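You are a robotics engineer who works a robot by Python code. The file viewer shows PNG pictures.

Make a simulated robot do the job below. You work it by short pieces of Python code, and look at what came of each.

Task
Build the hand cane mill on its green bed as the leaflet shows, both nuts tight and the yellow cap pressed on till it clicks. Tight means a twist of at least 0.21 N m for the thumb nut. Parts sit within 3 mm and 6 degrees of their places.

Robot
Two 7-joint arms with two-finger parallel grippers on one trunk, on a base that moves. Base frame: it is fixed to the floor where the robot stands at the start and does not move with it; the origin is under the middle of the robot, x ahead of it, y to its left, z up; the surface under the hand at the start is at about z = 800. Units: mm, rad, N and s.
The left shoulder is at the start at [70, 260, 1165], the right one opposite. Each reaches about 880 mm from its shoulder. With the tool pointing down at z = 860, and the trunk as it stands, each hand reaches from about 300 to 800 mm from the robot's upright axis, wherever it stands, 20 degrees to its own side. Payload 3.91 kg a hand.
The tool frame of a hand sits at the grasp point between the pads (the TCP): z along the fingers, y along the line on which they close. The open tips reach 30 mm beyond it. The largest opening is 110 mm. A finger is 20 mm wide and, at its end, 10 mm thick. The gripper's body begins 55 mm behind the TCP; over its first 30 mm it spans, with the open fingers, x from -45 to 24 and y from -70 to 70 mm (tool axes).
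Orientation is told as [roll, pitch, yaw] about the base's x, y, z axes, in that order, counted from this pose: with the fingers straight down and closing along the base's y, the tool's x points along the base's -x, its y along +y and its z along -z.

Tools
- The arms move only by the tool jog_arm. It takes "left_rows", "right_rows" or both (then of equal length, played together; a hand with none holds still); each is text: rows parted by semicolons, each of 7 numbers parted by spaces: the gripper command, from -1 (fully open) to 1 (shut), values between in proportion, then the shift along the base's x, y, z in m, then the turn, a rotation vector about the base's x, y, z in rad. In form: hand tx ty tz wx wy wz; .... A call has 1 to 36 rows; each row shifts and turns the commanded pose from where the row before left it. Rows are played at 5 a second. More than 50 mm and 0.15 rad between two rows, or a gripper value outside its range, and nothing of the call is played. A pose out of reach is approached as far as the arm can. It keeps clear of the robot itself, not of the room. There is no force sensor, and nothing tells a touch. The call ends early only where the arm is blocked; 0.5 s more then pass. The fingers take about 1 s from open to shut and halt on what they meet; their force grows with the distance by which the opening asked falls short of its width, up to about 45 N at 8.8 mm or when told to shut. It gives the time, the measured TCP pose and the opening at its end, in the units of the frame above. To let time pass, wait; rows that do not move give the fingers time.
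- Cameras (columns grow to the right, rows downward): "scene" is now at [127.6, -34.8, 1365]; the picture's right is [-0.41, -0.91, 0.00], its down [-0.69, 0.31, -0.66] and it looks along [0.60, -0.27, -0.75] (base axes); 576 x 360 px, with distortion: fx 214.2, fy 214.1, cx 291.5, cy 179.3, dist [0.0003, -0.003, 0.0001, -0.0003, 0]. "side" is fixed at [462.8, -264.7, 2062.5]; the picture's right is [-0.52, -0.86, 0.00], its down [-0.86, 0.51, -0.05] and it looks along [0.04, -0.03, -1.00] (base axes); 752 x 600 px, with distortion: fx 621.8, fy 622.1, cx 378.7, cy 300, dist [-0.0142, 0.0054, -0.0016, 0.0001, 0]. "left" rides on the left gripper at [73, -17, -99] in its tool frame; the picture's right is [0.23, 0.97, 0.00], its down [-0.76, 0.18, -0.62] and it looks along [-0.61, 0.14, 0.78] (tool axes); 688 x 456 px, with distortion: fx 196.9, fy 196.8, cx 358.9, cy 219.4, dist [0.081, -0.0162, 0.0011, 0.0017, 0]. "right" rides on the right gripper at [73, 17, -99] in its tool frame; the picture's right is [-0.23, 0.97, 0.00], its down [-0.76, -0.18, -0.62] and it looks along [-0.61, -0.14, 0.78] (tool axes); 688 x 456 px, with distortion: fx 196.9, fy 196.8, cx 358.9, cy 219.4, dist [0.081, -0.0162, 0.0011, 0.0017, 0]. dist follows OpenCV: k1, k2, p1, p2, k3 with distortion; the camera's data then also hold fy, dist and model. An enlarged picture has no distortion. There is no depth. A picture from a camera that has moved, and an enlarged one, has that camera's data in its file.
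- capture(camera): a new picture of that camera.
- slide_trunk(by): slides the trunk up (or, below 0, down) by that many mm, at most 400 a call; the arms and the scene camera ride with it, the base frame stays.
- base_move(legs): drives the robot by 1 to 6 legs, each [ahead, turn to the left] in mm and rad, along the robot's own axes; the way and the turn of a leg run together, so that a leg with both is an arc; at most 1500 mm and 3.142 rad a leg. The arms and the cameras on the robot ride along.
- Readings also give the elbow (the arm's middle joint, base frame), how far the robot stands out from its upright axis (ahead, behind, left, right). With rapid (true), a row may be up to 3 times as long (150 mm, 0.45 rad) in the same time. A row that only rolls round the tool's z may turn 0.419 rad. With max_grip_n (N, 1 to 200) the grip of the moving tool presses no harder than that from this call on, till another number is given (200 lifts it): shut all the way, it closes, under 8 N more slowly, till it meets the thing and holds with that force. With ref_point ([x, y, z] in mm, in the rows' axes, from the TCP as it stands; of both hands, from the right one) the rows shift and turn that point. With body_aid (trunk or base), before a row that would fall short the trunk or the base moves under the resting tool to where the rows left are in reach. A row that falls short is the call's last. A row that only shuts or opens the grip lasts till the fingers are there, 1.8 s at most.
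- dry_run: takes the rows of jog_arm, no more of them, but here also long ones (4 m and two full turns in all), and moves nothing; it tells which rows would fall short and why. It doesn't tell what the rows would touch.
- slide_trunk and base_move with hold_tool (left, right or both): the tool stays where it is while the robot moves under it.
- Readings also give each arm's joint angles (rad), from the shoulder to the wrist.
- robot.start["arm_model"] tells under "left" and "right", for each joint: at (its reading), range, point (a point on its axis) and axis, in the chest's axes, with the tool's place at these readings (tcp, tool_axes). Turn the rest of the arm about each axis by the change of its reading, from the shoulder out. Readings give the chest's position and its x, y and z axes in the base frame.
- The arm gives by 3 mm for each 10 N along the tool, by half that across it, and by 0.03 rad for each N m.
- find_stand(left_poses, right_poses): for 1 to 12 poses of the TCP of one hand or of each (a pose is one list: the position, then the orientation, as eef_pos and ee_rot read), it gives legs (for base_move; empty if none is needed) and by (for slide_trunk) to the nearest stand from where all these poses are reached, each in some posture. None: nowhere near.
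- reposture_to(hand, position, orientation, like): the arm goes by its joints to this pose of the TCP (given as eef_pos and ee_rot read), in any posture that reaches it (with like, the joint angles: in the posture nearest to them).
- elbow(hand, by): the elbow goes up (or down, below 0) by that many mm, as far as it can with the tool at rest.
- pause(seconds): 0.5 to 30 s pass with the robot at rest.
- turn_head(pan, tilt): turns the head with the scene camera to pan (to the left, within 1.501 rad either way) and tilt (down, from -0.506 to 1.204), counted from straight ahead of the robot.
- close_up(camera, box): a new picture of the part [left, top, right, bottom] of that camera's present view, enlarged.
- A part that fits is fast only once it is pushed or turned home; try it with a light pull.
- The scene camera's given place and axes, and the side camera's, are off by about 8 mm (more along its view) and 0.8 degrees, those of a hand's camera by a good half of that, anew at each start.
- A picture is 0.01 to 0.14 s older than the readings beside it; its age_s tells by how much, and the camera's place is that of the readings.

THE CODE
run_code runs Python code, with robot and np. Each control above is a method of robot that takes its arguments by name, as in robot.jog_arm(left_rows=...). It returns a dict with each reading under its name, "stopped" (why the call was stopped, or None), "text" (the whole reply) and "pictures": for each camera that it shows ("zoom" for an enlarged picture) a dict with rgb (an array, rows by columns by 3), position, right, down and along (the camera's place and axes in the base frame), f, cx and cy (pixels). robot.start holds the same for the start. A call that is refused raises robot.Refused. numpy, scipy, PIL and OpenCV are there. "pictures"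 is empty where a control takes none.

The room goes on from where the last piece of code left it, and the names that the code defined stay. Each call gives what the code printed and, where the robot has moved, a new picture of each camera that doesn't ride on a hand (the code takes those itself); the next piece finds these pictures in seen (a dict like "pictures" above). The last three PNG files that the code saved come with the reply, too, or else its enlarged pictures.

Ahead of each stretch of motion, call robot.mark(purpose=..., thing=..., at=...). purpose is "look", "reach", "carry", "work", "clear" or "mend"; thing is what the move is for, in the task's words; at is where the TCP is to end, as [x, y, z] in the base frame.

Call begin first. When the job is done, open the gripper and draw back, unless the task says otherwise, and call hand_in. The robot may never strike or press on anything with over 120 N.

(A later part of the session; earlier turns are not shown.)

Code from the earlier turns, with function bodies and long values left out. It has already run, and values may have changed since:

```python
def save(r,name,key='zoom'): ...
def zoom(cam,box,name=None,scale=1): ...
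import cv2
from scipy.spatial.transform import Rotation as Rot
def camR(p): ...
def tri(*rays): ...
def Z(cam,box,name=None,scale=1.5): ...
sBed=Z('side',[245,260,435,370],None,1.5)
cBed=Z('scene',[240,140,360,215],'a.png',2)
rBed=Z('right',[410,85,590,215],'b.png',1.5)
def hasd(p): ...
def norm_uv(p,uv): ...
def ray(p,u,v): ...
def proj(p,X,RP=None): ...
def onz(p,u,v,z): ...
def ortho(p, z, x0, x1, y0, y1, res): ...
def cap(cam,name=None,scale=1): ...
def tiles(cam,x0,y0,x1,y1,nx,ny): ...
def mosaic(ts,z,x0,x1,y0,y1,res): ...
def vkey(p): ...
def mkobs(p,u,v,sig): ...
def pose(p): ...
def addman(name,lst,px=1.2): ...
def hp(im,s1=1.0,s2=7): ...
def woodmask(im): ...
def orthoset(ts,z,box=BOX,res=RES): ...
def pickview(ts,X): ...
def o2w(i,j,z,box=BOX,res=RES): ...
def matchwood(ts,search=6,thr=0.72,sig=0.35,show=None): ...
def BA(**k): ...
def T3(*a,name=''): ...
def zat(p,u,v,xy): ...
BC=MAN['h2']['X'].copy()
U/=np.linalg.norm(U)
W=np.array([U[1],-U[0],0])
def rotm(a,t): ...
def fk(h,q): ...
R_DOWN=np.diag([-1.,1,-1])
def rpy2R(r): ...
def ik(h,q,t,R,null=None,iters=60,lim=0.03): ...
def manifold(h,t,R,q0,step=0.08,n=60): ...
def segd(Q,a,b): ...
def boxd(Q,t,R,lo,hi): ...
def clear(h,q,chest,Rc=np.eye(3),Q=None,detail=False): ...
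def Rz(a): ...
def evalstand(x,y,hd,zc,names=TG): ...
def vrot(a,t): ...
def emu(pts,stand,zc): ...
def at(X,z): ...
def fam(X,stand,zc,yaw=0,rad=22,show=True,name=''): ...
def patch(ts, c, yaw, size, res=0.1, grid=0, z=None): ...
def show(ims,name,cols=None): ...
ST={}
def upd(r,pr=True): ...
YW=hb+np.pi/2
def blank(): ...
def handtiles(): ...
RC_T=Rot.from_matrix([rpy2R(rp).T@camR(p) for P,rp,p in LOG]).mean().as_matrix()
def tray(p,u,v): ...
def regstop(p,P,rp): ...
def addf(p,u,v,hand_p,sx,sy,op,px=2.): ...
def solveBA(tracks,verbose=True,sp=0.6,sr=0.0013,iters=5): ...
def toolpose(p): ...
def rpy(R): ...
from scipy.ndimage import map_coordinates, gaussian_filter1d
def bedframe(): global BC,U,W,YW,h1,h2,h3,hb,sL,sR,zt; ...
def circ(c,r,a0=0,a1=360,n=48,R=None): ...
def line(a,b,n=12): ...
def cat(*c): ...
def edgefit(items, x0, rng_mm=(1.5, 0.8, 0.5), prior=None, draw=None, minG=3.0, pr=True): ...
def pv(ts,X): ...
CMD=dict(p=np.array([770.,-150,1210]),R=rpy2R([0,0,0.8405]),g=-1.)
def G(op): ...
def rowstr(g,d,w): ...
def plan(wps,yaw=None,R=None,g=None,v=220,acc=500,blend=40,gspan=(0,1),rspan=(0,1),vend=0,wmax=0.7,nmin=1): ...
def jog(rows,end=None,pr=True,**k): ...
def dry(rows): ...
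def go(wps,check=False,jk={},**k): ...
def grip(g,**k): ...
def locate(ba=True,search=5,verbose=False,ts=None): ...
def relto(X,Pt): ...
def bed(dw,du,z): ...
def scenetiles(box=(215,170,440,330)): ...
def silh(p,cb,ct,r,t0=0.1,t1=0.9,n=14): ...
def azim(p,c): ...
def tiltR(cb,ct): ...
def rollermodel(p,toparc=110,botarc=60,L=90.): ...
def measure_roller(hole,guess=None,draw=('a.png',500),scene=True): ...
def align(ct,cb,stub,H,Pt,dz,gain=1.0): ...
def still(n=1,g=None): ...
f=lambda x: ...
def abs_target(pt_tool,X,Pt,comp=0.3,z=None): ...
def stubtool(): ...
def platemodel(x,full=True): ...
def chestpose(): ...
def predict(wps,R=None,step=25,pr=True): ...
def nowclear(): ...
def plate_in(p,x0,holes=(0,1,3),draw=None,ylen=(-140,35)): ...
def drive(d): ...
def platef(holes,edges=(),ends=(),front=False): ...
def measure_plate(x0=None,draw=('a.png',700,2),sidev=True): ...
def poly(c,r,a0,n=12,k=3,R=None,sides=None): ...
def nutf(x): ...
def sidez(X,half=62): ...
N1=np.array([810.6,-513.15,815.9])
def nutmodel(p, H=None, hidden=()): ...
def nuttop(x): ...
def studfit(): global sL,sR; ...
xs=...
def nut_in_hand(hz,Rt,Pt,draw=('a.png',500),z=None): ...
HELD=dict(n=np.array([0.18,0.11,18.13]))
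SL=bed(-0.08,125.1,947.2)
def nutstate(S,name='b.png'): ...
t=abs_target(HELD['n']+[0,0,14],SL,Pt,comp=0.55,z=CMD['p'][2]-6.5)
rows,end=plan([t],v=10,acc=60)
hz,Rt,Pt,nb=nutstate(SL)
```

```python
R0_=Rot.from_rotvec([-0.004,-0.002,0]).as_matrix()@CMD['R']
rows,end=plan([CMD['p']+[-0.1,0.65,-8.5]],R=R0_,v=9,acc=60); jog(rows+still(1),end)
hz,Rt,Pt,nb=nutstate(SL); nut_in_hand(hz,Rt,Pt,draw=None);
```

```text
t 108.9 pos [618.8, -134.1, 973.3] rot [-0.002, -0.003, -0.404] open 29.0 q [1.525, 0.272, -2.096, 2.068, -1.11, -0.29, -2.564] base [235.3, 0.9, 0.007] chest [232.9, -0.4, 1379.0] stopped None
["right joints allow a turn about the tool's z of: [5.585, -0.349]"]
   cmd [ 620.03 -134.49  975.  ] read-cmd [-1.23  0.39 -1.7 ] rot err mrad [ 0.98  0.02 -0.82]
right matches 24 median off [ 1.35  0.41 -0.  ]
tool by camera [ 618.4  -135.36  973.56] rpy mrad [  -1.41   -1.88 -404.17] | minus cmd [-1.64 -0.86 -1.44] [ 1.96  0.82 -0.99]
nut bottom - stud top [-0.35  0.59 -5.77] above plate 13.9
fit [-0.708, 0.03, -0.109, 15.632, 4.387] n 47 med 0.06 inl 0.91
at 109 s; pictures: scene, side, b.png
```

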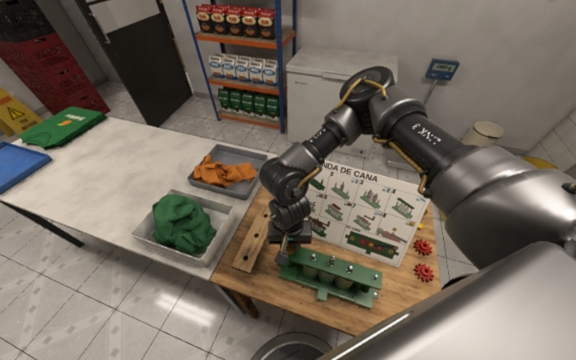

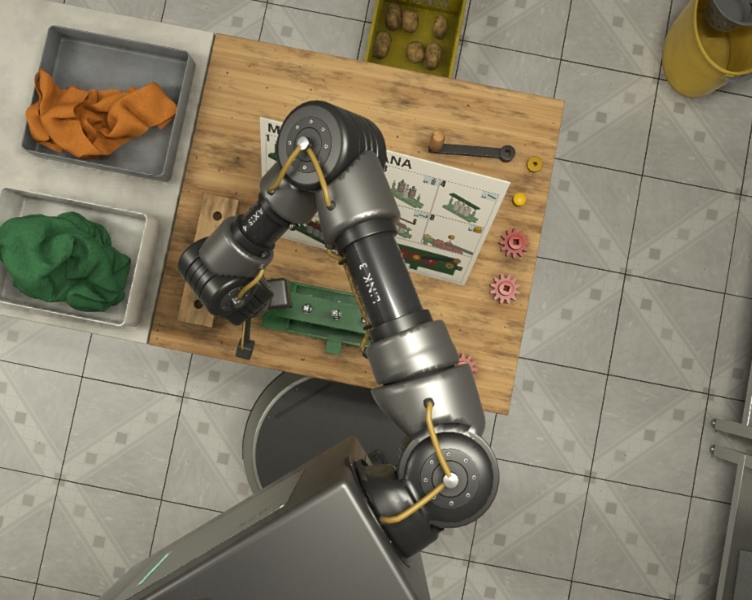

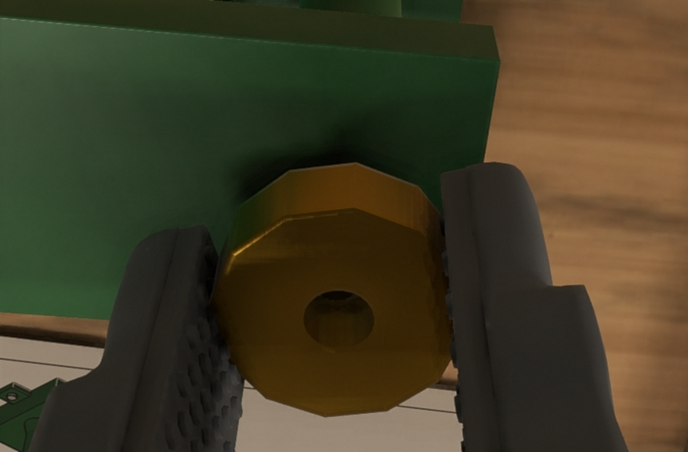

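```python
rows,end=plan([CMD['p']+[0.1,-0.2,-3]],v=8,acc=60,nmin=2); jog(rows+still(1),end)
hz,Rt,Pt,nb=nutstate(SL); nut_in_hand(hz,Rt,Pt,draw=None);
```

```text
t 109.8 pos [618.4, -134.8, 972.2] rot [-0.002, -0.001, -0.404] open 29.0 q [1.52, 0.274, -2.098, 2.061, -1.107, -0.29, -2.574] base [235.3, 0.9, 0.007] chest [232.7, 0.0, 1379.0] stopped None
["right joints allow a turn about the tool's z of: [5.585, -0.349]"]
   cmd [ 620.13 -134.69  972.  ] read-cmd [-1.73 -0.11  0.2 ] rot err mrad [ 1.77  1.86 -0.82]
right matches 21 median off [-0.13 -0.07 -0.  ]
tool by camera [ 618.97 -135.63  971.39] rpy mrad [  -2.23   -1.67 -403.57] | minus cmd [-1.17 -0.93 -0.61] [ 1.29  1.34 -0.39]
nut bottom - stud top [ 0.89 -0.07 -7.94] above plate 11.8
fit [-0.68, 0.044, -0.099, 15.614, 4.371] n 47 med 0.06 inl 0.94
at 110 s; pictures: scene, side, b.png
```

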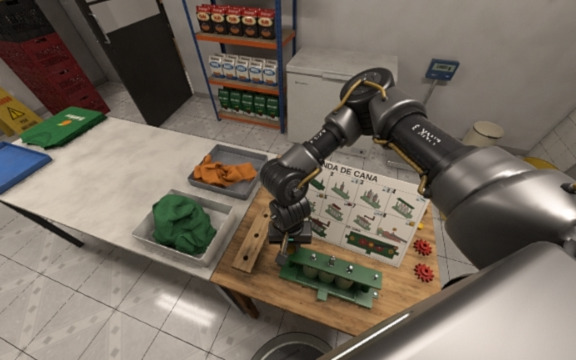

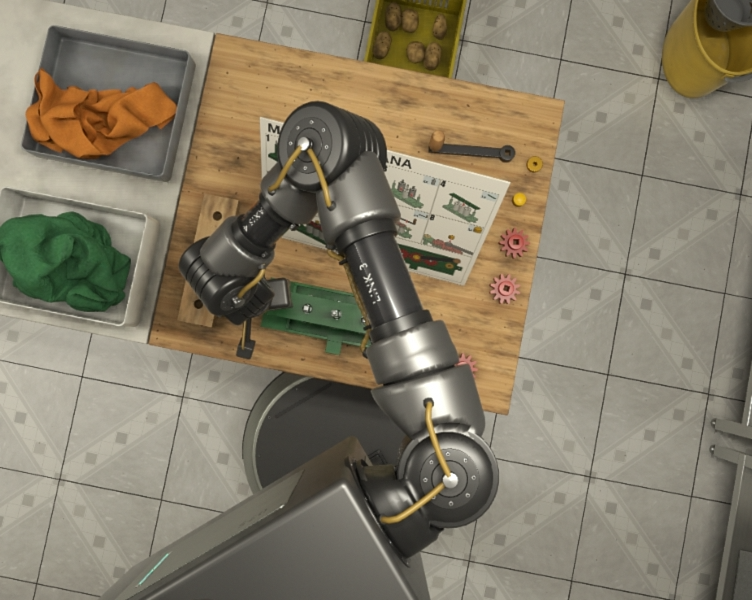

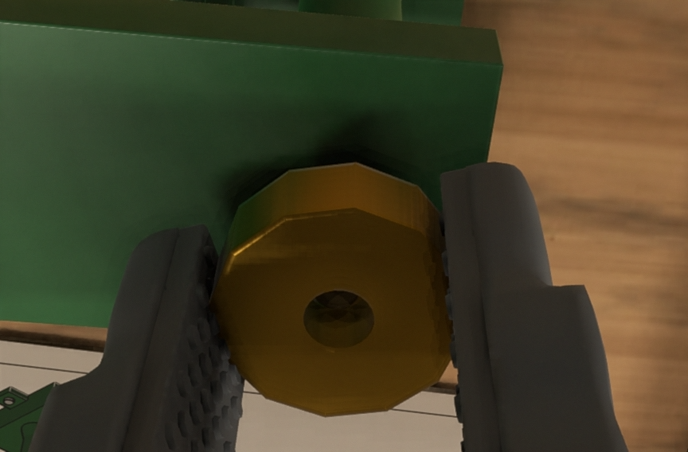

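```python
rows,end=plan([CMD['p']+[-0.2,0,-4]],v=8,acc=60,nmin=2); jog(rows+still(1),end)
hz,Rt,Pt,nb=nutstate(SL); nut_in_hand(hz,Rt,Pt,draw=None);
```

```text
t 110.8 pos [619.5, -134.5, 967.6] rot [-0.002, -0.003, -0.404] open 29.0 q [1.511, 0.271, -2.101, 2.054, -1.105, -0.298, -2.578] base [235.3, 0.9, 0.007] chest [232.9, -0.3, 1379.0] stopped None
["right joints allow a turn about the tool's z of: [5.585, -0.349]"]
   cmd [ 619.93 -134.69  968.  ] read-cmd [-0.43  0.19 -0.4 ] rot err mrad [ 0.98  0.02 -0.82]
right matches 21 median off [ 0.66  0.05 -0.  ]
tool by camera [ 618.64 -135.55  967.53] rpy mrad [  -1.84   -3.12 -403.82] | minus cmd [-1.3  -0.86 -0.47] [ 1.08 -0.15 -0.64]
nut bottom - stud top [  0.59   0.02 -11.79] above plate 7.9
fit [-0.666, 0.031, -0.102, 15.606, 4.357] n 47 med 0.07 inl 0.89
at 111 s; pictures: scene, side, b.png
```

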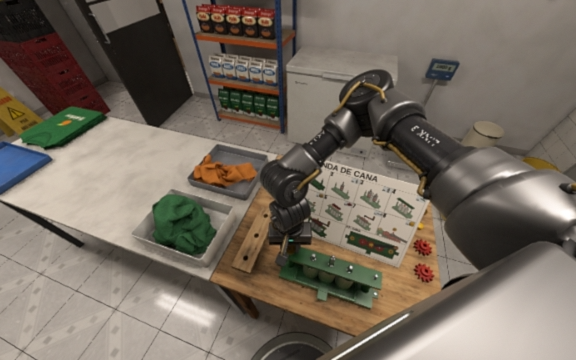

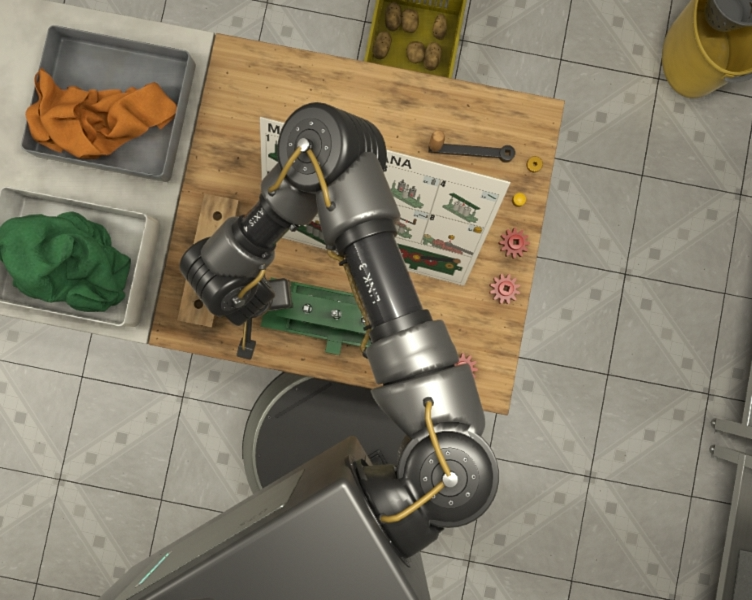

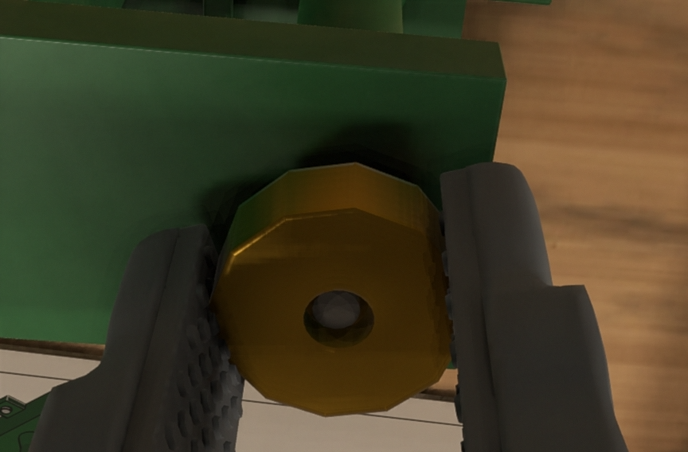

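```python
rows,end=plan([CMD['p']+[-0.2,0,-6]],v=8,acc=60,nmin=2); jog(rows+still(1),end)
hz,Rt,Pt,nb=nutstate(SL); nut_in_hand(hz,Rt,Pt,draw=None);
```

```text
t 112.1 pos [619.6, -135.2, 967.1] rot [-0.004, -0.005, -0.404] open 29.0 q [1.508, 0.271, -2.103, 2.047, -1.105, -0.298, -2.583] base [235.3, 0.9, 0.007] chest [232.2, 0.1, 1380.2] stopped None
["right joints allow a turn about the tool's z of: [5.585, -0.349]"]
   cmd [ 619.73 -134.69  962.  ] read-cmd [-0.13 -0.51  5.1 ] rot err mrad [-1.64 -1.03 -0.82]
right matches 22 median off [-0.07 -0.46  0.  ]
tool by camera [ 618.53 -135.64  966.59] rpy mrad [  -4.02   -4.36 -403.22] | minus cmd [-1.2  -0.94  4.59] [-1.4  -0.44 -0.04]
nut bottom - stud top [  0.47  -0.15 -12.74] above plate 7.0
fit [-0.673, 0.003, -0.118, 15.403, 4.331] n 48 med 0.06 inl 0.94
at 112 s; pictures: scene, side, b.png
```

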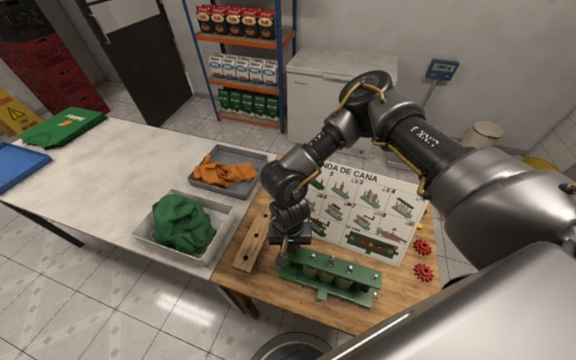

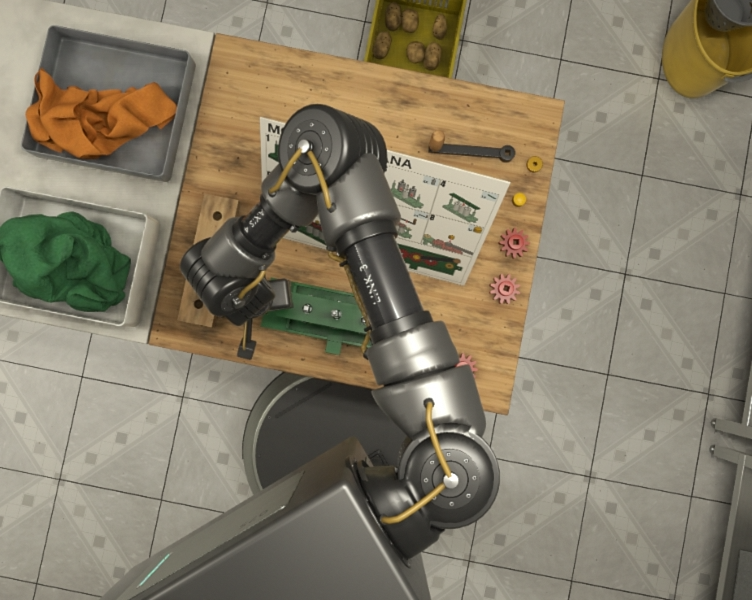

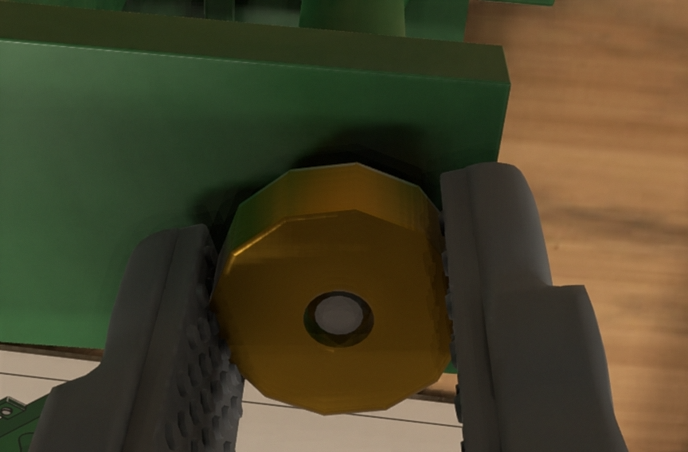

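```python
robot.mark(purpose='work',thing='first thumb nut: screw down',at=[*np.round(SL[:2],1),960])
def rollrows(a,step=0.3,g=None):
    n=int(np.ceil(abs(a)/step))+1; w=np.ones(n); w[0]=w[-1]=0.5; w*=a/w.sum(); ax=-CMD['R'][:,2]; g=CMD['g'] if g is None else g
    return [rowstr(g,[0,0,0],ax*k) for k in w],dict(R=Rot.from_rotvec(ax*a).as_matrix()@CMD['R'],yaw=CMD['yaw']+a,g=g)
rows0,end=plan([CMD['p']+[0,0,1.5]],v=10,acc=100); CMD.update(end)
rows,end=rollrows(-3.0,0.28); jog(rows0+rows,end)
hz,Rt,Pt,nb=nutstate(SL); nut_in_hand(hz,Rt,Pt,draw=None);
```

```text
t 115.3 pos [620.9, -134.6, 964.4] rot [0.005, 0.006, 2.878] open 29.0 q [1.415, 0.316, -1.958, 2.039, -1.248, -0.326, 0.394] base [235.3, 0.9, 0.007] chest [233.4, -0.3, 1378.4] stopped None
["right joints allow a turn about the tool's z of: [2.618, -3.491]"]
   cmd [ 619.73 -134.69  963.5 ] read-cmd [1.17 0.09 0.9 ] rot err mrad [-2.38 -2.5  -2.01]
right matches 25 median off [-0.36  0.79  0.  ]
tool by camera [ 619.72 -135.58  965.44] rpy mrad [   5.81    4.06 2879.66] | minus cmd [-0.01 -0.89  1.94] [-2.66 -0.42 -0.35]
nut bottom - stud top [  0.38   0.27 -13.89] above plate 5.8
fit [-0.814, 0.076, -0.127, 15.428, 4.335] n 48 med 0.07 inl 0.96
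at 115 s; pictures: scene, side, b.png
```

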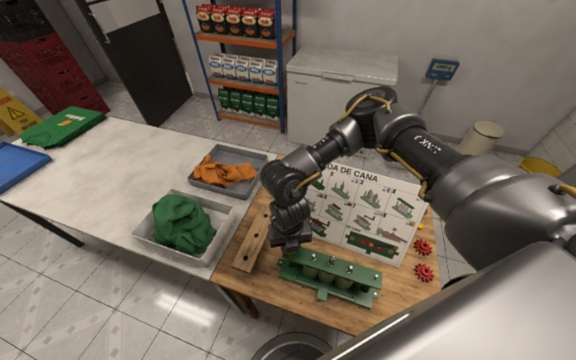

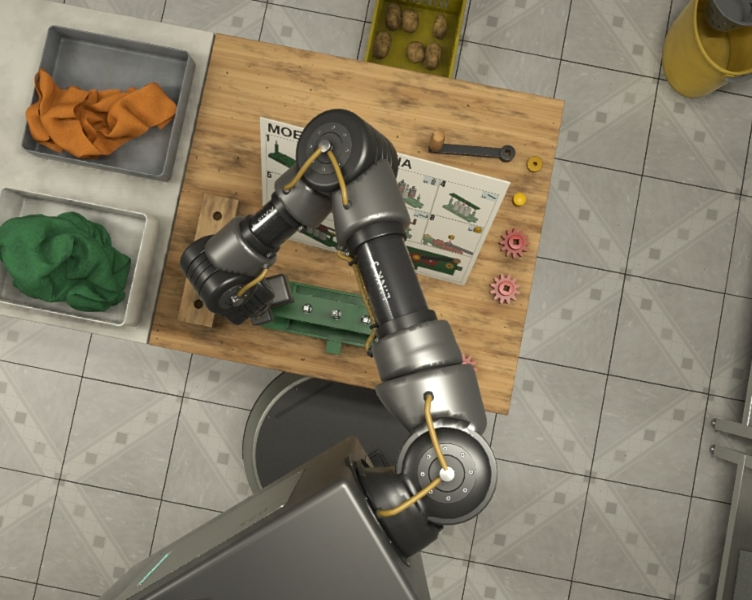

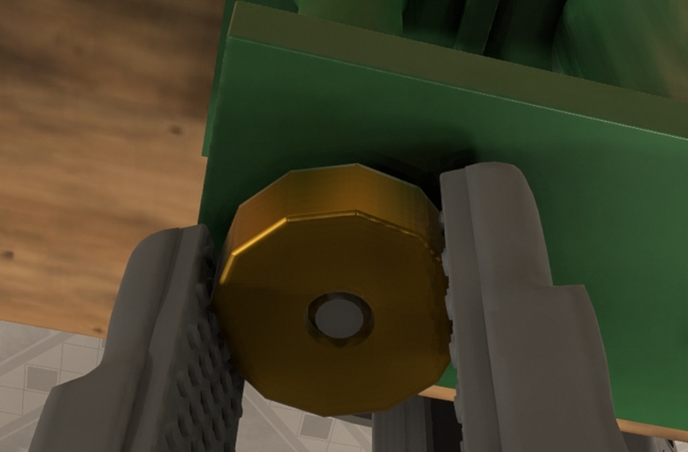

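```python
rows0,end=plan([CMD['p']+[0,0,-0.7]],v=10,acc=100); CMD.update(end)
rows,end=rollrows(-2.45,0.3); jog(rows0+rows,end)
hz,Rt,Pt,nb=nutstate(SL); xx=nut_in_hand(hz,Rt,Pt,draw=None);
```

```text
t 117.8 pos [619.0, -135.9, 965.0] rot [-0.002, 0.003, 0.427] open 29.0 q [1.429, 0.309, -1.988, 2.033, -1.215, -0.318, 2.84] base [235.3, 0.9, 0.007] chest [233.5, -0.7, 1380.4] stopped None
["right joints allow a turn about the tool's z of: [0.175, -5.934]"]
   cmd [ 619.73 -134.69  962.8 ] read-cmd [-0.73 -1.21  2.2 ] rot err mrad [ 0.94  3.89 -3.  ]
right matches 16 median off [ 0.99 -0.87  0.  ]
tool by camera [ 618.71 -136.29  964.79] rpy mrad [ -2.68   4.75 427.53] | minus cmd [-1.03 -1.59  1.99] [-0.41  5.2  -2.47]
nut bottom - stud top [  0.55  -0.13 -14.55] above plate 5.2
fit [-1.385, 0.423, -0.122, 15.261, 3.683] n 45 med 0.11 inl 0.89
at 118 s; pictures: scene, side, b.png
```

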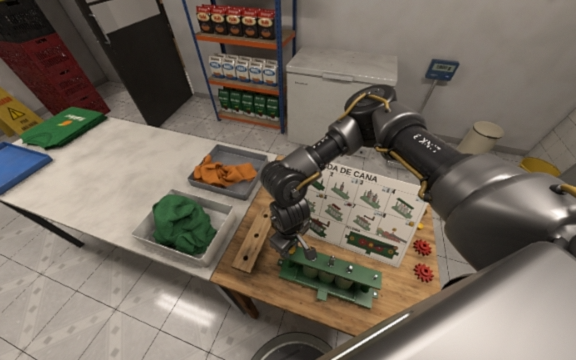

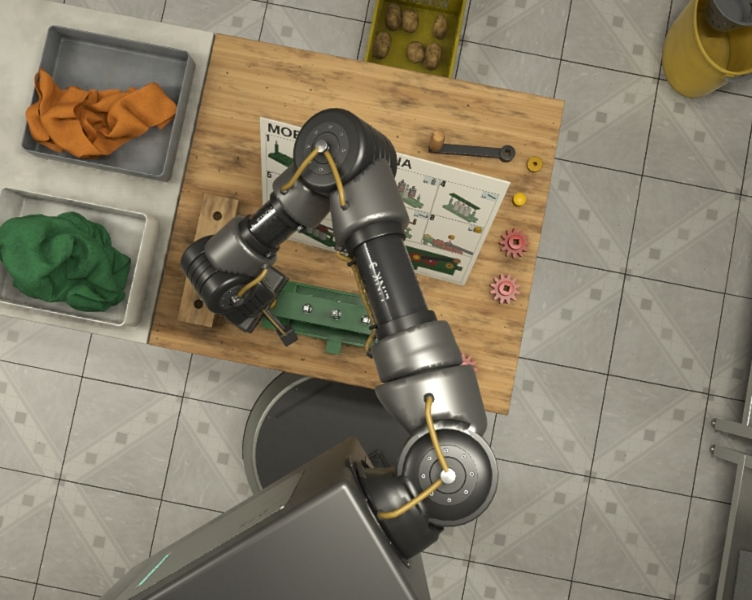

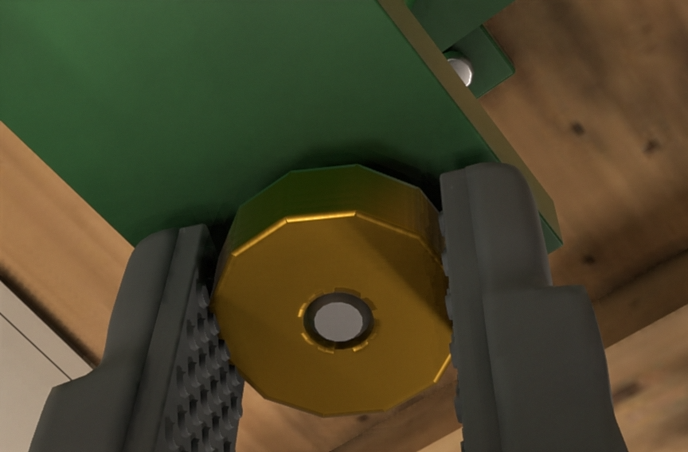

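```python
def regrip(back=5.498,dz=0.,dxy=(0,0),force=20):
    rows0,end=plan([CMD['p']+[dxy[0],dxy[1],dz]],v=15,acc=150,g=G(42),nmin=2); CMD.update(end)
    rows,end=rollrows(back,0.4); jog(rows0+rows,end,pr=False)
    return grip(1.0,max_grip_n=force)
def nutlook(S,name='b.png'):
    ts,Rt,Pt=locate(); hz=Z('right',[295,155,410,235],name,1.); Rt,Pt=toolpose(hz)
    # nut top plane height from its outline, taking it as centred on the stud
    def f(x):
        c=np.array([x[0],x[1],x[2]]); return poly(c-[0,0,.3],15.45,x[3]+f.yaw,k=5,sides=[0,1,2,4,5,6,7,8,10,11])
    f.yaw=rpy(Rt)[2]; best=None
    for a0 in (-0.17,0,0.17):
        z0=Pt[2]-HELD['n'][2]
        x=edgefit([(hz,lambda y:f([S[0],S[1],y[0],y[1]]))],[z0,a0],rng_mm=(1.2,.6,.3),minG=1.,pr=False)
        X,Tn=f([S[0],S[1],*x]); uv=proj(hz,X); g=hz['_g']; gx=np.linalg.norm(cv2.Sobel(g,cv2.CV_32F,1,0),axis=2)**2+np.linalg.norm(cv2.Sobel(g,cv2.CV_32F,0,1),axis=2)**2
        sc=np.mean(np.sqrt(np.sqrt(map_coordinates(gx,[uv[:,1],uv[:,0]],order=1))))
        if best is None or sc>best[0]: best=(sc,x)
    x=best[1]; a=(x[1]+np.pi/12)%(np.pi/6)-np.pi/12
    lag=Rot.from_matrix(Rt@CMD['R'].T).as_rotvec()[2]; lagr=Rot.from_matrix(rpy2R(ST['right_ee_rot'])@CMD['R'].T).as_rotvec()[2]
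    print('NUT top z %.2f (over stud top %.2f), tcp-top %.1f, angle in pads %.3f, world angle mod30 %.1f deg, wrist lag mrad cam %.1f read %.1f'%(x[0],x[0]-S[2],Pt[2]-x[0],a,np.degrees(f.yaw+x[1])%30,lag*1e3,lagr*1e3))
    return x,Pt
nutlook(SL)
regrip(5.498,dz=2.4,dxy=(0.1,0.1))
nutlook(SL,'a.png')
rows0,end=plan([CMD['p']+[0,0,-1.2]],v=10,acc=100); CMD.update(end)
rows,end=rollrows(-5.498,0.32); jog(rows0+rows,end)
nutlook(SL);
```

```text
right matches 14 median off [-0.09 -0.09  0.  ]
tool by camera [ 618.88 -136.01  964.44] rpy mrad [ -2.72   4.93 427.42] | minus cmd [-0.85 -1.32  1.64] [-0.52  5.35 -2.59]
NUT top z 947.71 (over stud top 0.51), tcp-top 16.7, angle in pads -0.195, world angle mod30 13.3 deg, wrist lag mrad cam -2.6 read -3.0
["right joints allow a turn about the tool's z of: [5.585, -0.349]"]
t 123.1 pos [619.2, -135.4, 963.1] rot [-0.006, -0.003, -0.361] open 29.1 q [1.56, 0.229, -2.204, 2.046, -1.002, -0.284, -2.613] base [235.3, 0.9, 0.007] chest [233.2, -0.1, 1380.2] stopped None
["right joints allow a turn about the tool's z of: [5.585, -0.349]"]
   cmd [ 619.83 -134.59  965.2 ] read-cmd [-0.63 -0.81 -2.1 ] rot err mrad [-2.67  1.28 -5.83]
right matches 18 median off [-0.06  0.21  0.  ]
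tool by camera [ 619.09 -135.89  963.55] rpy mrad [  -5.51   -3.84 -360.41] | minus cmd [-0.75 -1.3  -1.65] [-2.5   0.32 -5.24]
NUT top z 947.46 (over stud top 0.26), tcp-top 16.1, angle in pads 0.130, world angle mod30 16.8 deg, wrist lag mrad cam -5.2 read -5.8
t 127.7 pos [619.0, -135.2, 961.8] rot [-0.005, 0.007, 0.428] open 29.1 q [1.408, 0.318, -1.951, 2.035, -1.253, -0.323, 2.838] base [235.3, 0.9, 0.007] chest [234.0, 1.0, 1376.5] stopped None
["right joints allow a turn about the tool's z of: [0.175, -5.934]"]
   cmd [ 619.83 -134.59  964.  ] read-cmd [-0.83 -0.61 -2.2 ] rot err mrad [-3.46  6.28 -2.  ]
right matches 14 median off [0.44 0.73 0.  ]
tool by camera [ 619.07 -135.59  962.58] rpy mrad [ -4.31   6.88 430.45] | minus cmd [-0.76 -1.   -1.42] [-2.79  6.45  0.45]
NUT top z 946.42 (over stud top -0.78), tcp-top 16.2, angle in pads 0.087, world angle mod30 29.6 deg, wrist lag mrad cam 0.4 read -2.0
at 128 s; pictures: scene, side, a.png, b.png
```

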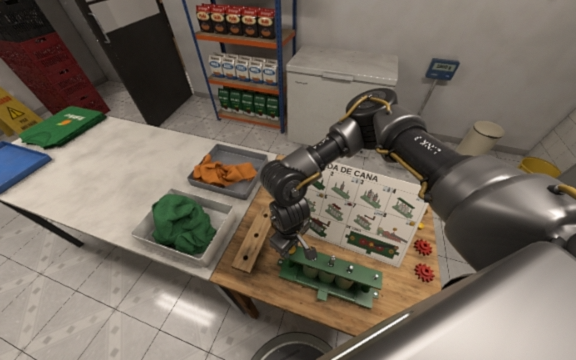

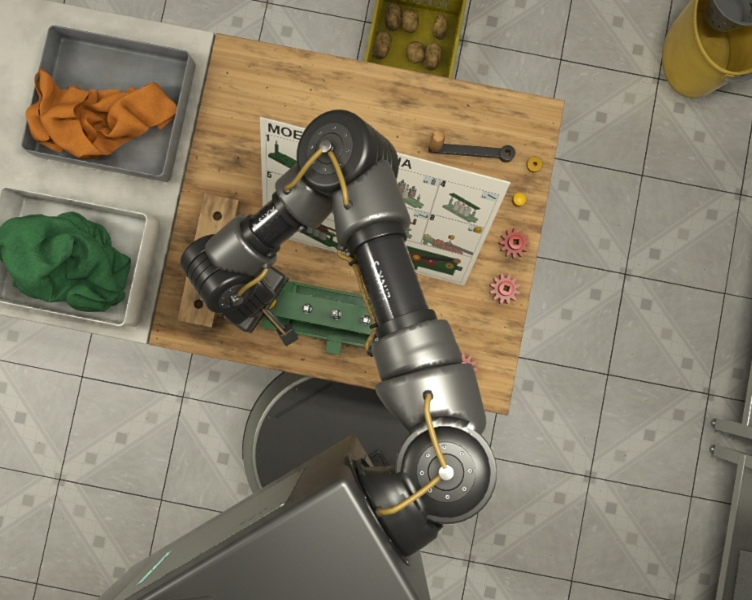

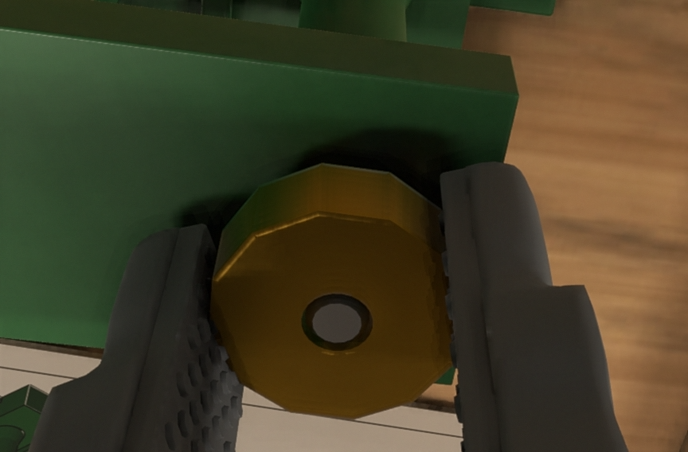

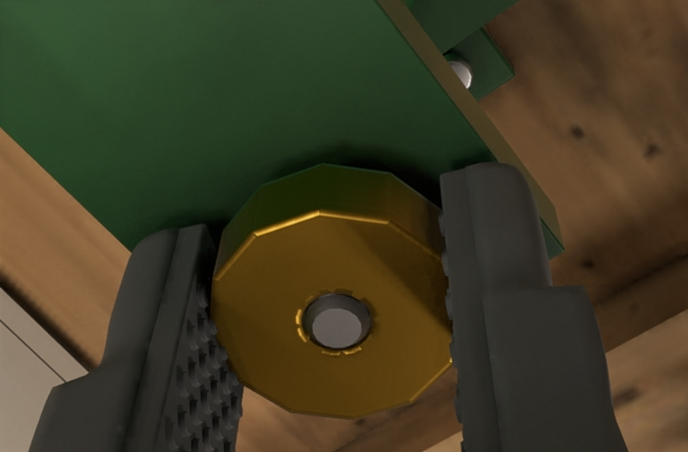

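```python
def stroke(S,top,force=20,fwd=5.498,back=5.498,name='b.png'):
    zc=top+19.3+1.4     # commanded height that leaves the tips well above the plate
    rows0,end=plan([at(CMD['p'],zc)],v=15,acc=150,g=G(42),nmin=2); CMD.update(end)
    rows,end=rollrows(back,0.4); CMD.update(end)
    rows1=[rowstr(1,[0]*3,[0]*3)]; CMD['g']=1.
    jog(rows0+rows+rows1,None,pr=False,max_grip_n=force); op=ST['right_opening']
    rows0,end=plan([CMD['p']+[0,0,-0.8]],v=10,acc=100); CMD.update(end)
    rows,end=rollrows(-fwd,0.34); jog(rows0+rows,end); print('opening at grip',op)
    return nutlook(S,name)
HELD['n'][2]=19.
x,Pt=stroke(SL,946.4,name='a.png')
```

```text
["right joints allow a turn about the tool's z of: [5.585, -0.349]"]
t 136.5 pos [620.0, -135.2, 964.9] rot [-0.005, 0.005, 0.424] open 29.4 q [1.424, 0.312, -1.967, 2.037, -1.236, -0.316, 2.848] base [235.3, 0.9, 0.007] chest [232.8, -1.8, 1377.4] stopped None
["right joints allow a turn about the tool's z of: [0.175, -5.934]"]
   cmd [ 619.83 -134.59  966.3 ] read-cmd [ 0.17 -0.61 -1.4 ] rot err mrad [-2.62  4.47 -6.  ]
opening at grip 29.1
right matches 16 median off [0.41 0.07 0.  ]
tool by camera [ 619.54 -135.76  965.07] rpy mrad [ -2.91   6.45 423.94] | minus cmd [-0.29 -1.17 -1.23] [-1.32  6.65 -6.07]
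NUT top z 945.90 (over stud top -1.30), tcp-top 19.2, angle in pads -0.214, world angle mod30 12.0 deg, wrist lag mrad cam -6.1 read -6.0
at 137 s; pictures: scene, side, a.png
```

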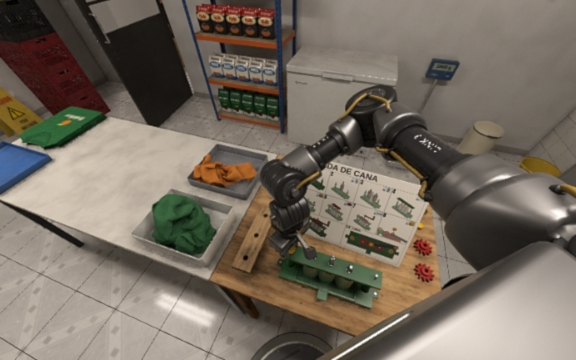

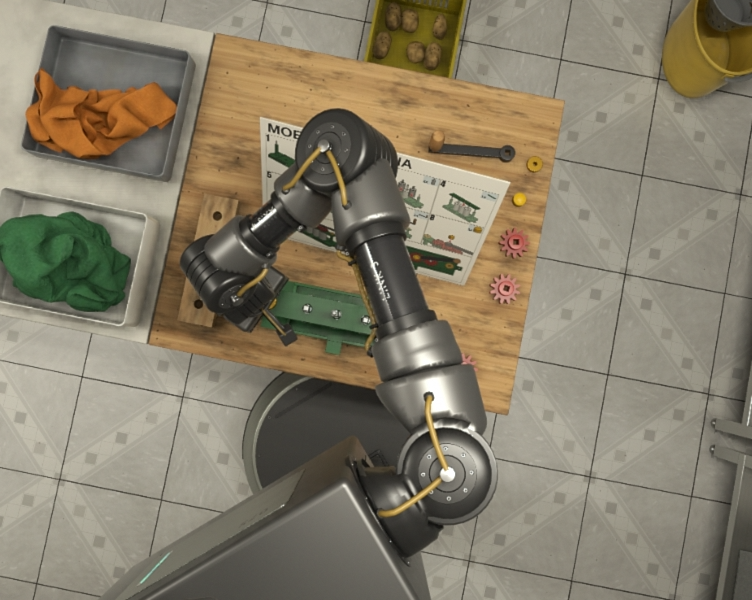

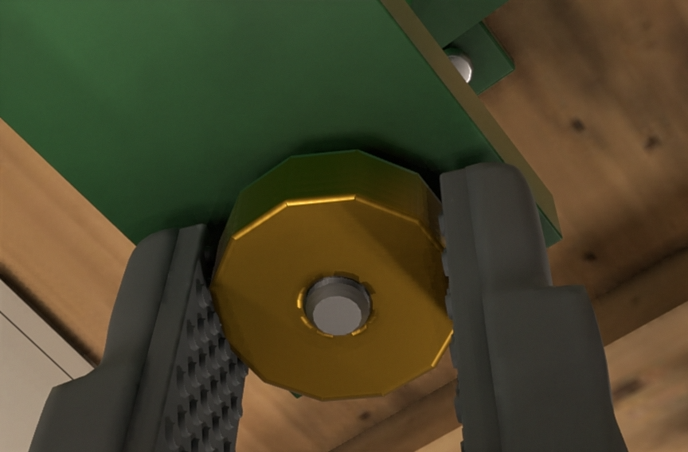

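```python
def protr(S,top,ang,draw=None):
    hz=Z('right',[295,155,410,235],None,1.5); Rt,Pt=toolpose(hz); yw=rpy(Rt)[2]
    xn=edgefit([(hz,lambda x:poly([x[0],x[1],top-.3],x[3],x[2],k=6,sides=[0,1,2,4,5,6,7,8,10,11]))],[S[0],S[1],yw+ang,15.3],rng_mm=(1,.5,.3),minG=1.,pr=False,draw=draw)
    xs=edgefit([(hz,lambda x:circ([x[0],x[1],S[2]],3.0,n=30))],S[:2],rng_mm=(1,.5,.3),minG=2.,pr=False)
    uv=proj(hz,[xn[0],xn[1],top-.3])[0]; z,e=zat(hz,*uv,xs)
    print('   stud stands out %.2f (side miss %.2f), apothem %.2f, stud seen off by'%(S[2]-z-.3,e,xn[3]),xs-S[:2],'world angle mod30 %.1f'%(np.degrees(xn[2])%30)); return S[2]-z-.3
protr(SL,x[0],x[1])
x,Pt=stroke(SL,x[0]-0.3,name='a.png'); protr(SL,x[0],x[1]);
```

```text
stud stands out 1.58 (side miss 0.13), apothem 15.02, stud seen off by [ 0.44 -0.  ] world angle mod30 15.3
["right joints allow a turn about the tool's z of: [5.585, -0.349]"]
t 146.0 pos [619.9, -135.1, 964.1] rot [-0.001, 0.005, 0.422] open 29.4 q [1.431, 0.311, -1.988, 2.033, -1.213, -0.316, 2.845] base [235.3, 0.9, 0.007] chest [233.8, -0.9, 1378.6] stopped None
["right joints allow a turn about the tool's z of: [0.175, -5.934]"]
   cmd [ 619.83 -134.59  965.5 ] read-cmd [ 0.07 -0.51 -1.4 ] rot err mrad [ 1.03  6.12 -8.01]
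opening at grip 29.4
right matches 16 median off [ 1.05 -0.92  0.  ]
tool by camera [ 620.09 -135.59  963.86] rpy mrad [ -1.32   3.99 420.46] | minus cmd [ 0.26 -1.   -1.64] [ 1.16  5.07 -9.54]
NUT top z 944.53 (over stud top -2.67), tcp-top 19.3, angle in pads 0.091, world angle mod30 29.3 deg, wrist lag mrad cam -9.5 read -8.0
   stud stands out 2.60 (side miss 0.25), apothem 15.04, stud seen off by [ 0.29 -0.09] world angle mod30 3.0
at 146 s; pictures: scene, side, a.png
```

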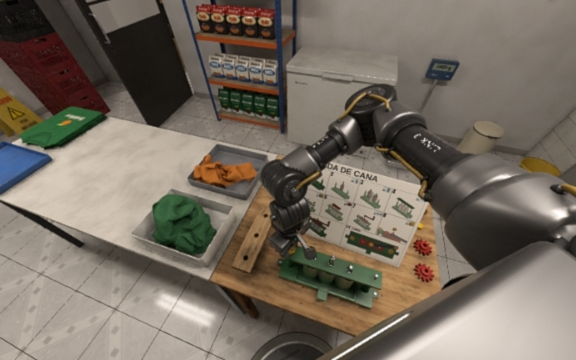

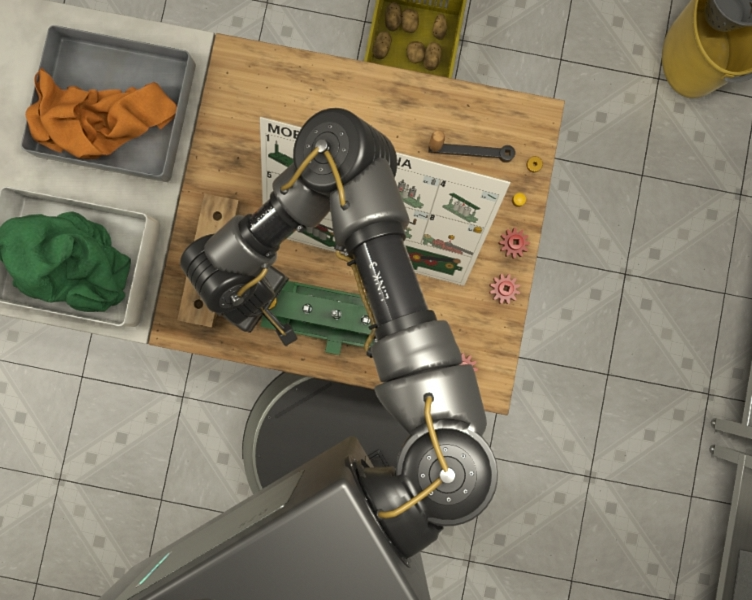

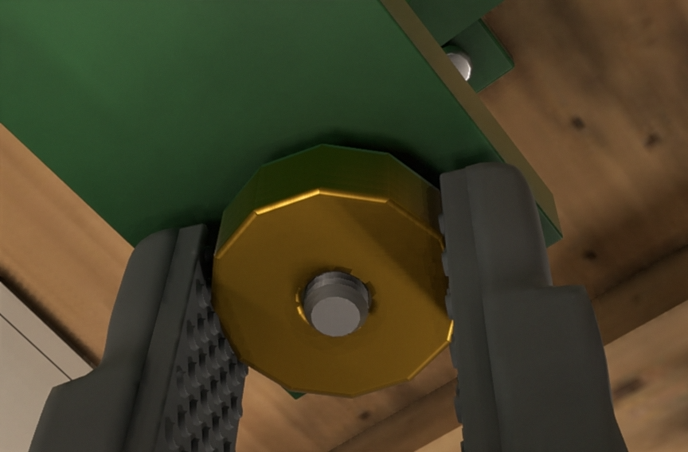

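```python
pr_last=2.6
for i in range(2):
    x,Pt=stroke(SL,947.2-pr_last,name='ab'[i]+'.png'); p_=protr(SL,x[0],x[1])
    gain=p_-pr_last; pr_last=p_
    lag=Rot.from_matrix(rpy2R(ST['right_ee_rot'])@CMD['R'].T).as_rotvec()[2]
    if gain<0.7 or lag>0.002: break
```

```text
["right joints allow a turn about the tool's z of: [5.585, -0.349]"]
t 155.7 pos [621.3, -134.3, 963.3] rot [-0.003, -0.001, 0.43] open 31.1 q [1.393, 0.325, -1.923, 2.037, -1.278, -0.335, 2.836] base [235.3, 0.9, 0.007] chest [234.2, -0.2, 1378.8] stopped None
["right joints allow a turn about the tool's z of: [0.175, -5.934]"]
   cmd [ 619.83 -134.59  964.5 ] read-cmd [ 1.47  0.29 -1.2 ] rot err mrad [ 1.69 -0.16  0.  ]
opening at grip 29.4
right matches 15 median off [-0.52  0.78  0.  ]
tool by camera [ 620.9 -135.   963.6] rpy mrad [ -4.11  -1.52 429.33] | minus cmd [ 1.06 -0.41 -0.9 ] [ 0.9  -1.1  -0.67]
NUT top z 944.03 (over stud top -3.17), tcp-top 19.6, angle in pads 0.089, world angle mod30 29.7 deg, wrist lag mrad cam -0.7 read 0.0
   stud stands out 3.25 (side miss 0.23), apothem 15.03, stud seen off by [0.31 0.03] world angle mod30 5.9
at 156 s; pictures: scene, side, a.png
```

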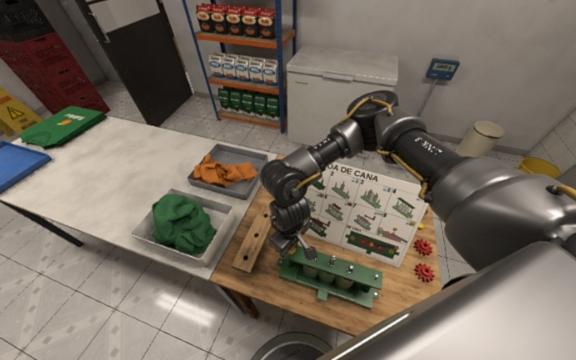

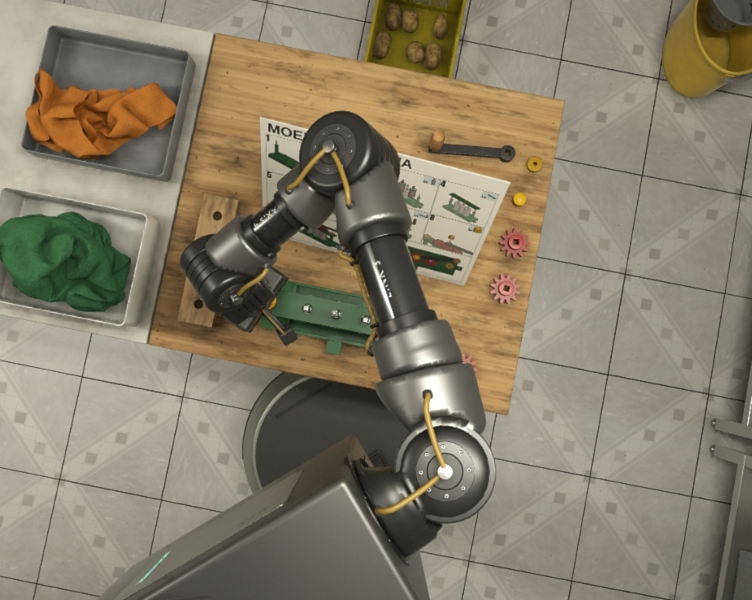

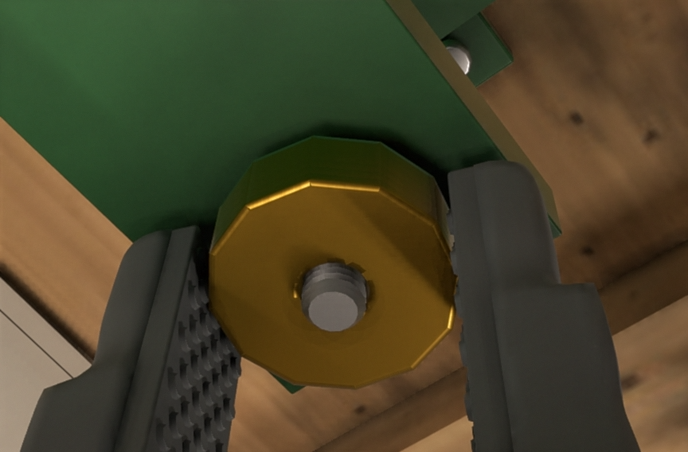

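```python
def wrist():
    p=cap('right'); Rc=camR(p)@RC_T.T
    return np.array([ST['right_ee_rot'][2],rpy(Rc)[2],-ST['right_joint angles'][6]])
w0=wrist()
rows,end=rollrows(-0.12,0.04); jog(rows+still(1),end,max_grip_n=32)
w1=wrist(); x,Pt=nutlook(SL,'a.png'); protr(SL,x[0],x[1]); yc1=rpy(toolpose(cap('right'))[0])[2]
grip(G(44))
w2=wrist(); x,Pt=nutlook(SL,'b.png'); protr(SL,x[0],x[1]); yc2=rpy(toolpose(cap('right'))[0])[2]
print('turned',w1-w0,'spring back mrad',(w2-w1)*1e3,'by camera',(yc2-yc1)*1e3)
```

```text
t 157.0 pos [619.8, -136.1, 963.0] rot [-0.006, -0.004, 0.314] open 31.0 q [1.429, 0.307, -1.995, 2.035, -1.21, -0.33, 2.957] base [235.2, 0.9, 0.007] chest [232.7, -0.1, 1380.7] stopped None
["right joints allow a turn about the tool's z of: [0.0, -6.109]"]
   cmd [ 619.83 -134.59  964.5 ] read-cmd [-0.03 -1.51 -1.5 ] rot err mrad [-0.49 -3.64  3.99]
right matches 17 median off [ 0.93 -0.48  0.  ]
tool by camera [ 619.75 -135.66  963.73] rpy mrad [ -5.12  -3.3  313.81] | minus cmd [-0.09 -1.07 -0.77] [ 0.13 -2.7   3.8 ]
NUT top z 944.08 (over stud top -3.12), tcp-top 19.7, angle in pads -0.169, world angle mod30 8.3 deg, wrist lag mrad cam 3.8 read 4.0
   stud stands out 3.28 (side miss 0.08), apothem 15.04, stud seen off by [ 0.39 -0.06] world angle mod30 4.7
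t 157.6 pos [620.0, -135.8, 962.8] rot [-0.007, -0.004, 0.307] open 44.0 q [1.428, 0.307, -1.993, 2.033, -1.21, -0.33, 2.965] base [235.3, 0.9, 0.007] chest [232.8, 0.0, 1380.7] stopped None
["right joints allow a turn about the tool's z of: [0.0, -6.109]"]
   cmd [ 619.83 -134.59  964.5 ] read-cmd [ 0.17 -1.21 -1.7 ] rot err mrad [-1.45 -3.94 -3.01]
right matches 17 median off [1.14 0.17 0.  ]
tool by camera [ 620.17 -135.04  963.23] rpy mrad [ -5.68  -2.55 304.71] | minus cmd [ 0.33 -0.45 -1.27] [-0.63 -2.15 -5.29]
NUT top z 944.13 (over stud top -3.07), tcp-top 19.1, angle in pads 0.197, world angle mod30 28.8 deg, wrist lag mrad cam -5.3 read -3.0
   stud stands out 3.34 (side miss 0.01), apothem 15.04, stud seen off by [0.4  0.25] world angle mod30 5.2
turned [-0.12 -0.12 -0.12] spring back mrad [-7.   -8.64 -8.  ] by camera -9.096440950226214
at 158 s; pictures: scene, side, a.png, b.png
```

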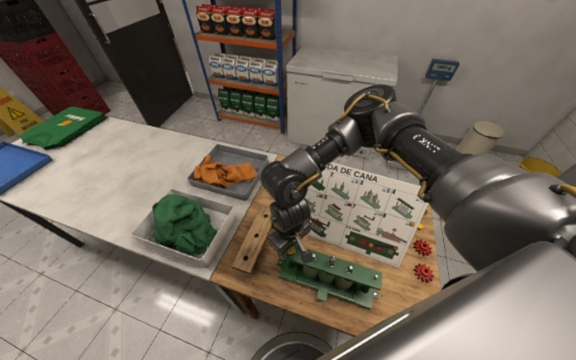

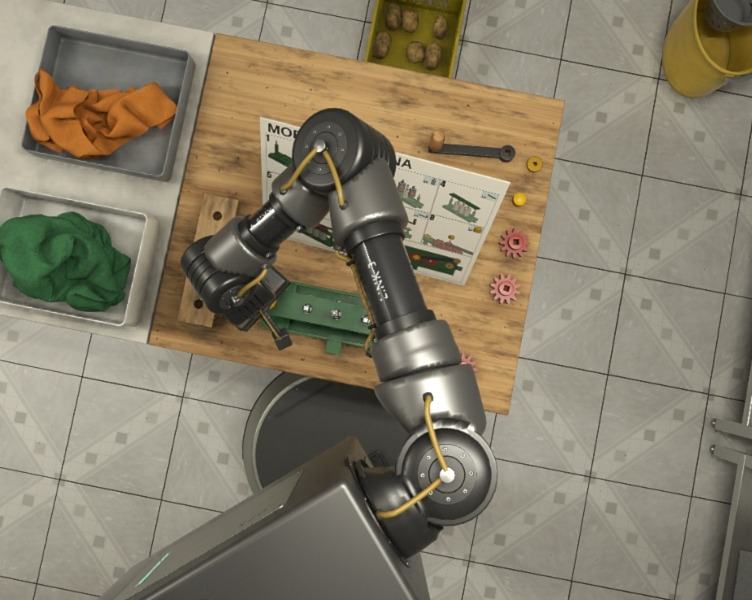

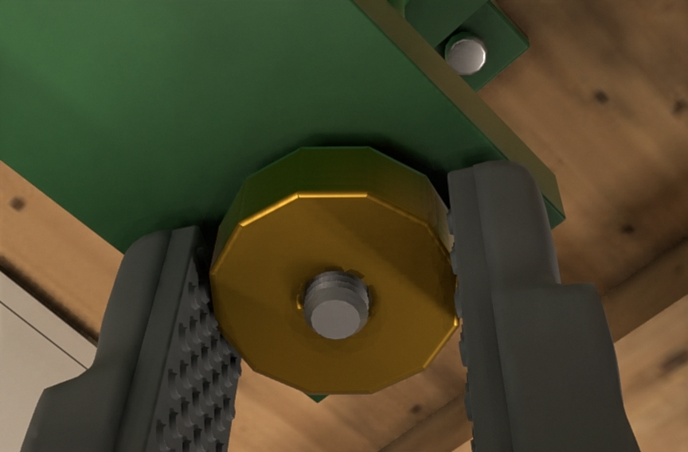

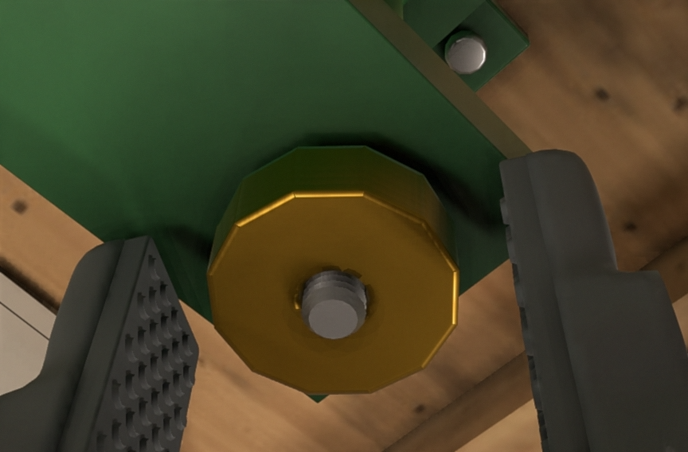

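```python
robot.mark(purpose='reach',thing='second thumb nut',at=[602,-728.4,834])
N2=np.array([601.8,-728.5,815.5]); yN=YW+np.pi
wps=[CMD['p']+[0,0,85],bed(160,-35,1135),at(N2-25*W+25*U,1135),at(N2,1040),at(N2,872)]
predict(wps,R=rpy2R([0,0,2.4]))
rows,end=plan(wps,R=rpy2R([0,0,yN]),yaw=yN,v=220,acc=300,blend=[40,70,50,30],rspan=(.06,.93),g=G(46),wmax=0.745)
print(len(rows)); t=dry(rows); assert 'every row' in t
```

```text
to [ 619.83 -134.59 1049.5 ] q [ 1.7   0.29 -2.03  2.2  -1.16 -0.14  1.02] True least clearance 158 cam
  to [ 632.2  -361.77 1135.  ] q [ 2.01  0.98 -2.12  2.28 -1.29  0.07  0.41] True least clearance 105 fing
  to [ 599.75 -693.2  1135.  ] q [ 2.38  1.4  -2.54  1.37 -1.44  0.16 -0.91] False least clearance 40 fing
  to [ 601.8 -728.5 1040. ] q [ 2.    1.35 -2.53  1.2  -1.09  0.27 -0.95] True least clearance 83 body
  to [ 601.8 -728.5  872. ] q [ 1.26  1.11 -2.45  0.9  -0.46  0.47 -0.67] True least clearance 54 j5
34
dry: right hand would fall short: row 4 (row 4: joint 5, 7 at its end (1 is at the shoulder); short by 10.0 mm and 0.0 rad; another posture of the arm reaches the last pose; with body_aid the robot looks for a place from which the rows are in reach)
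Traceback (most recent call last):
  File "code76", line 7, in <module>
    print(len(rows)); t=dry(rows); assert 'every row' in t
                                          ^^^^^^^^^^^^^^^^
AssertionError
at 158 s; pictures: scene, side
```

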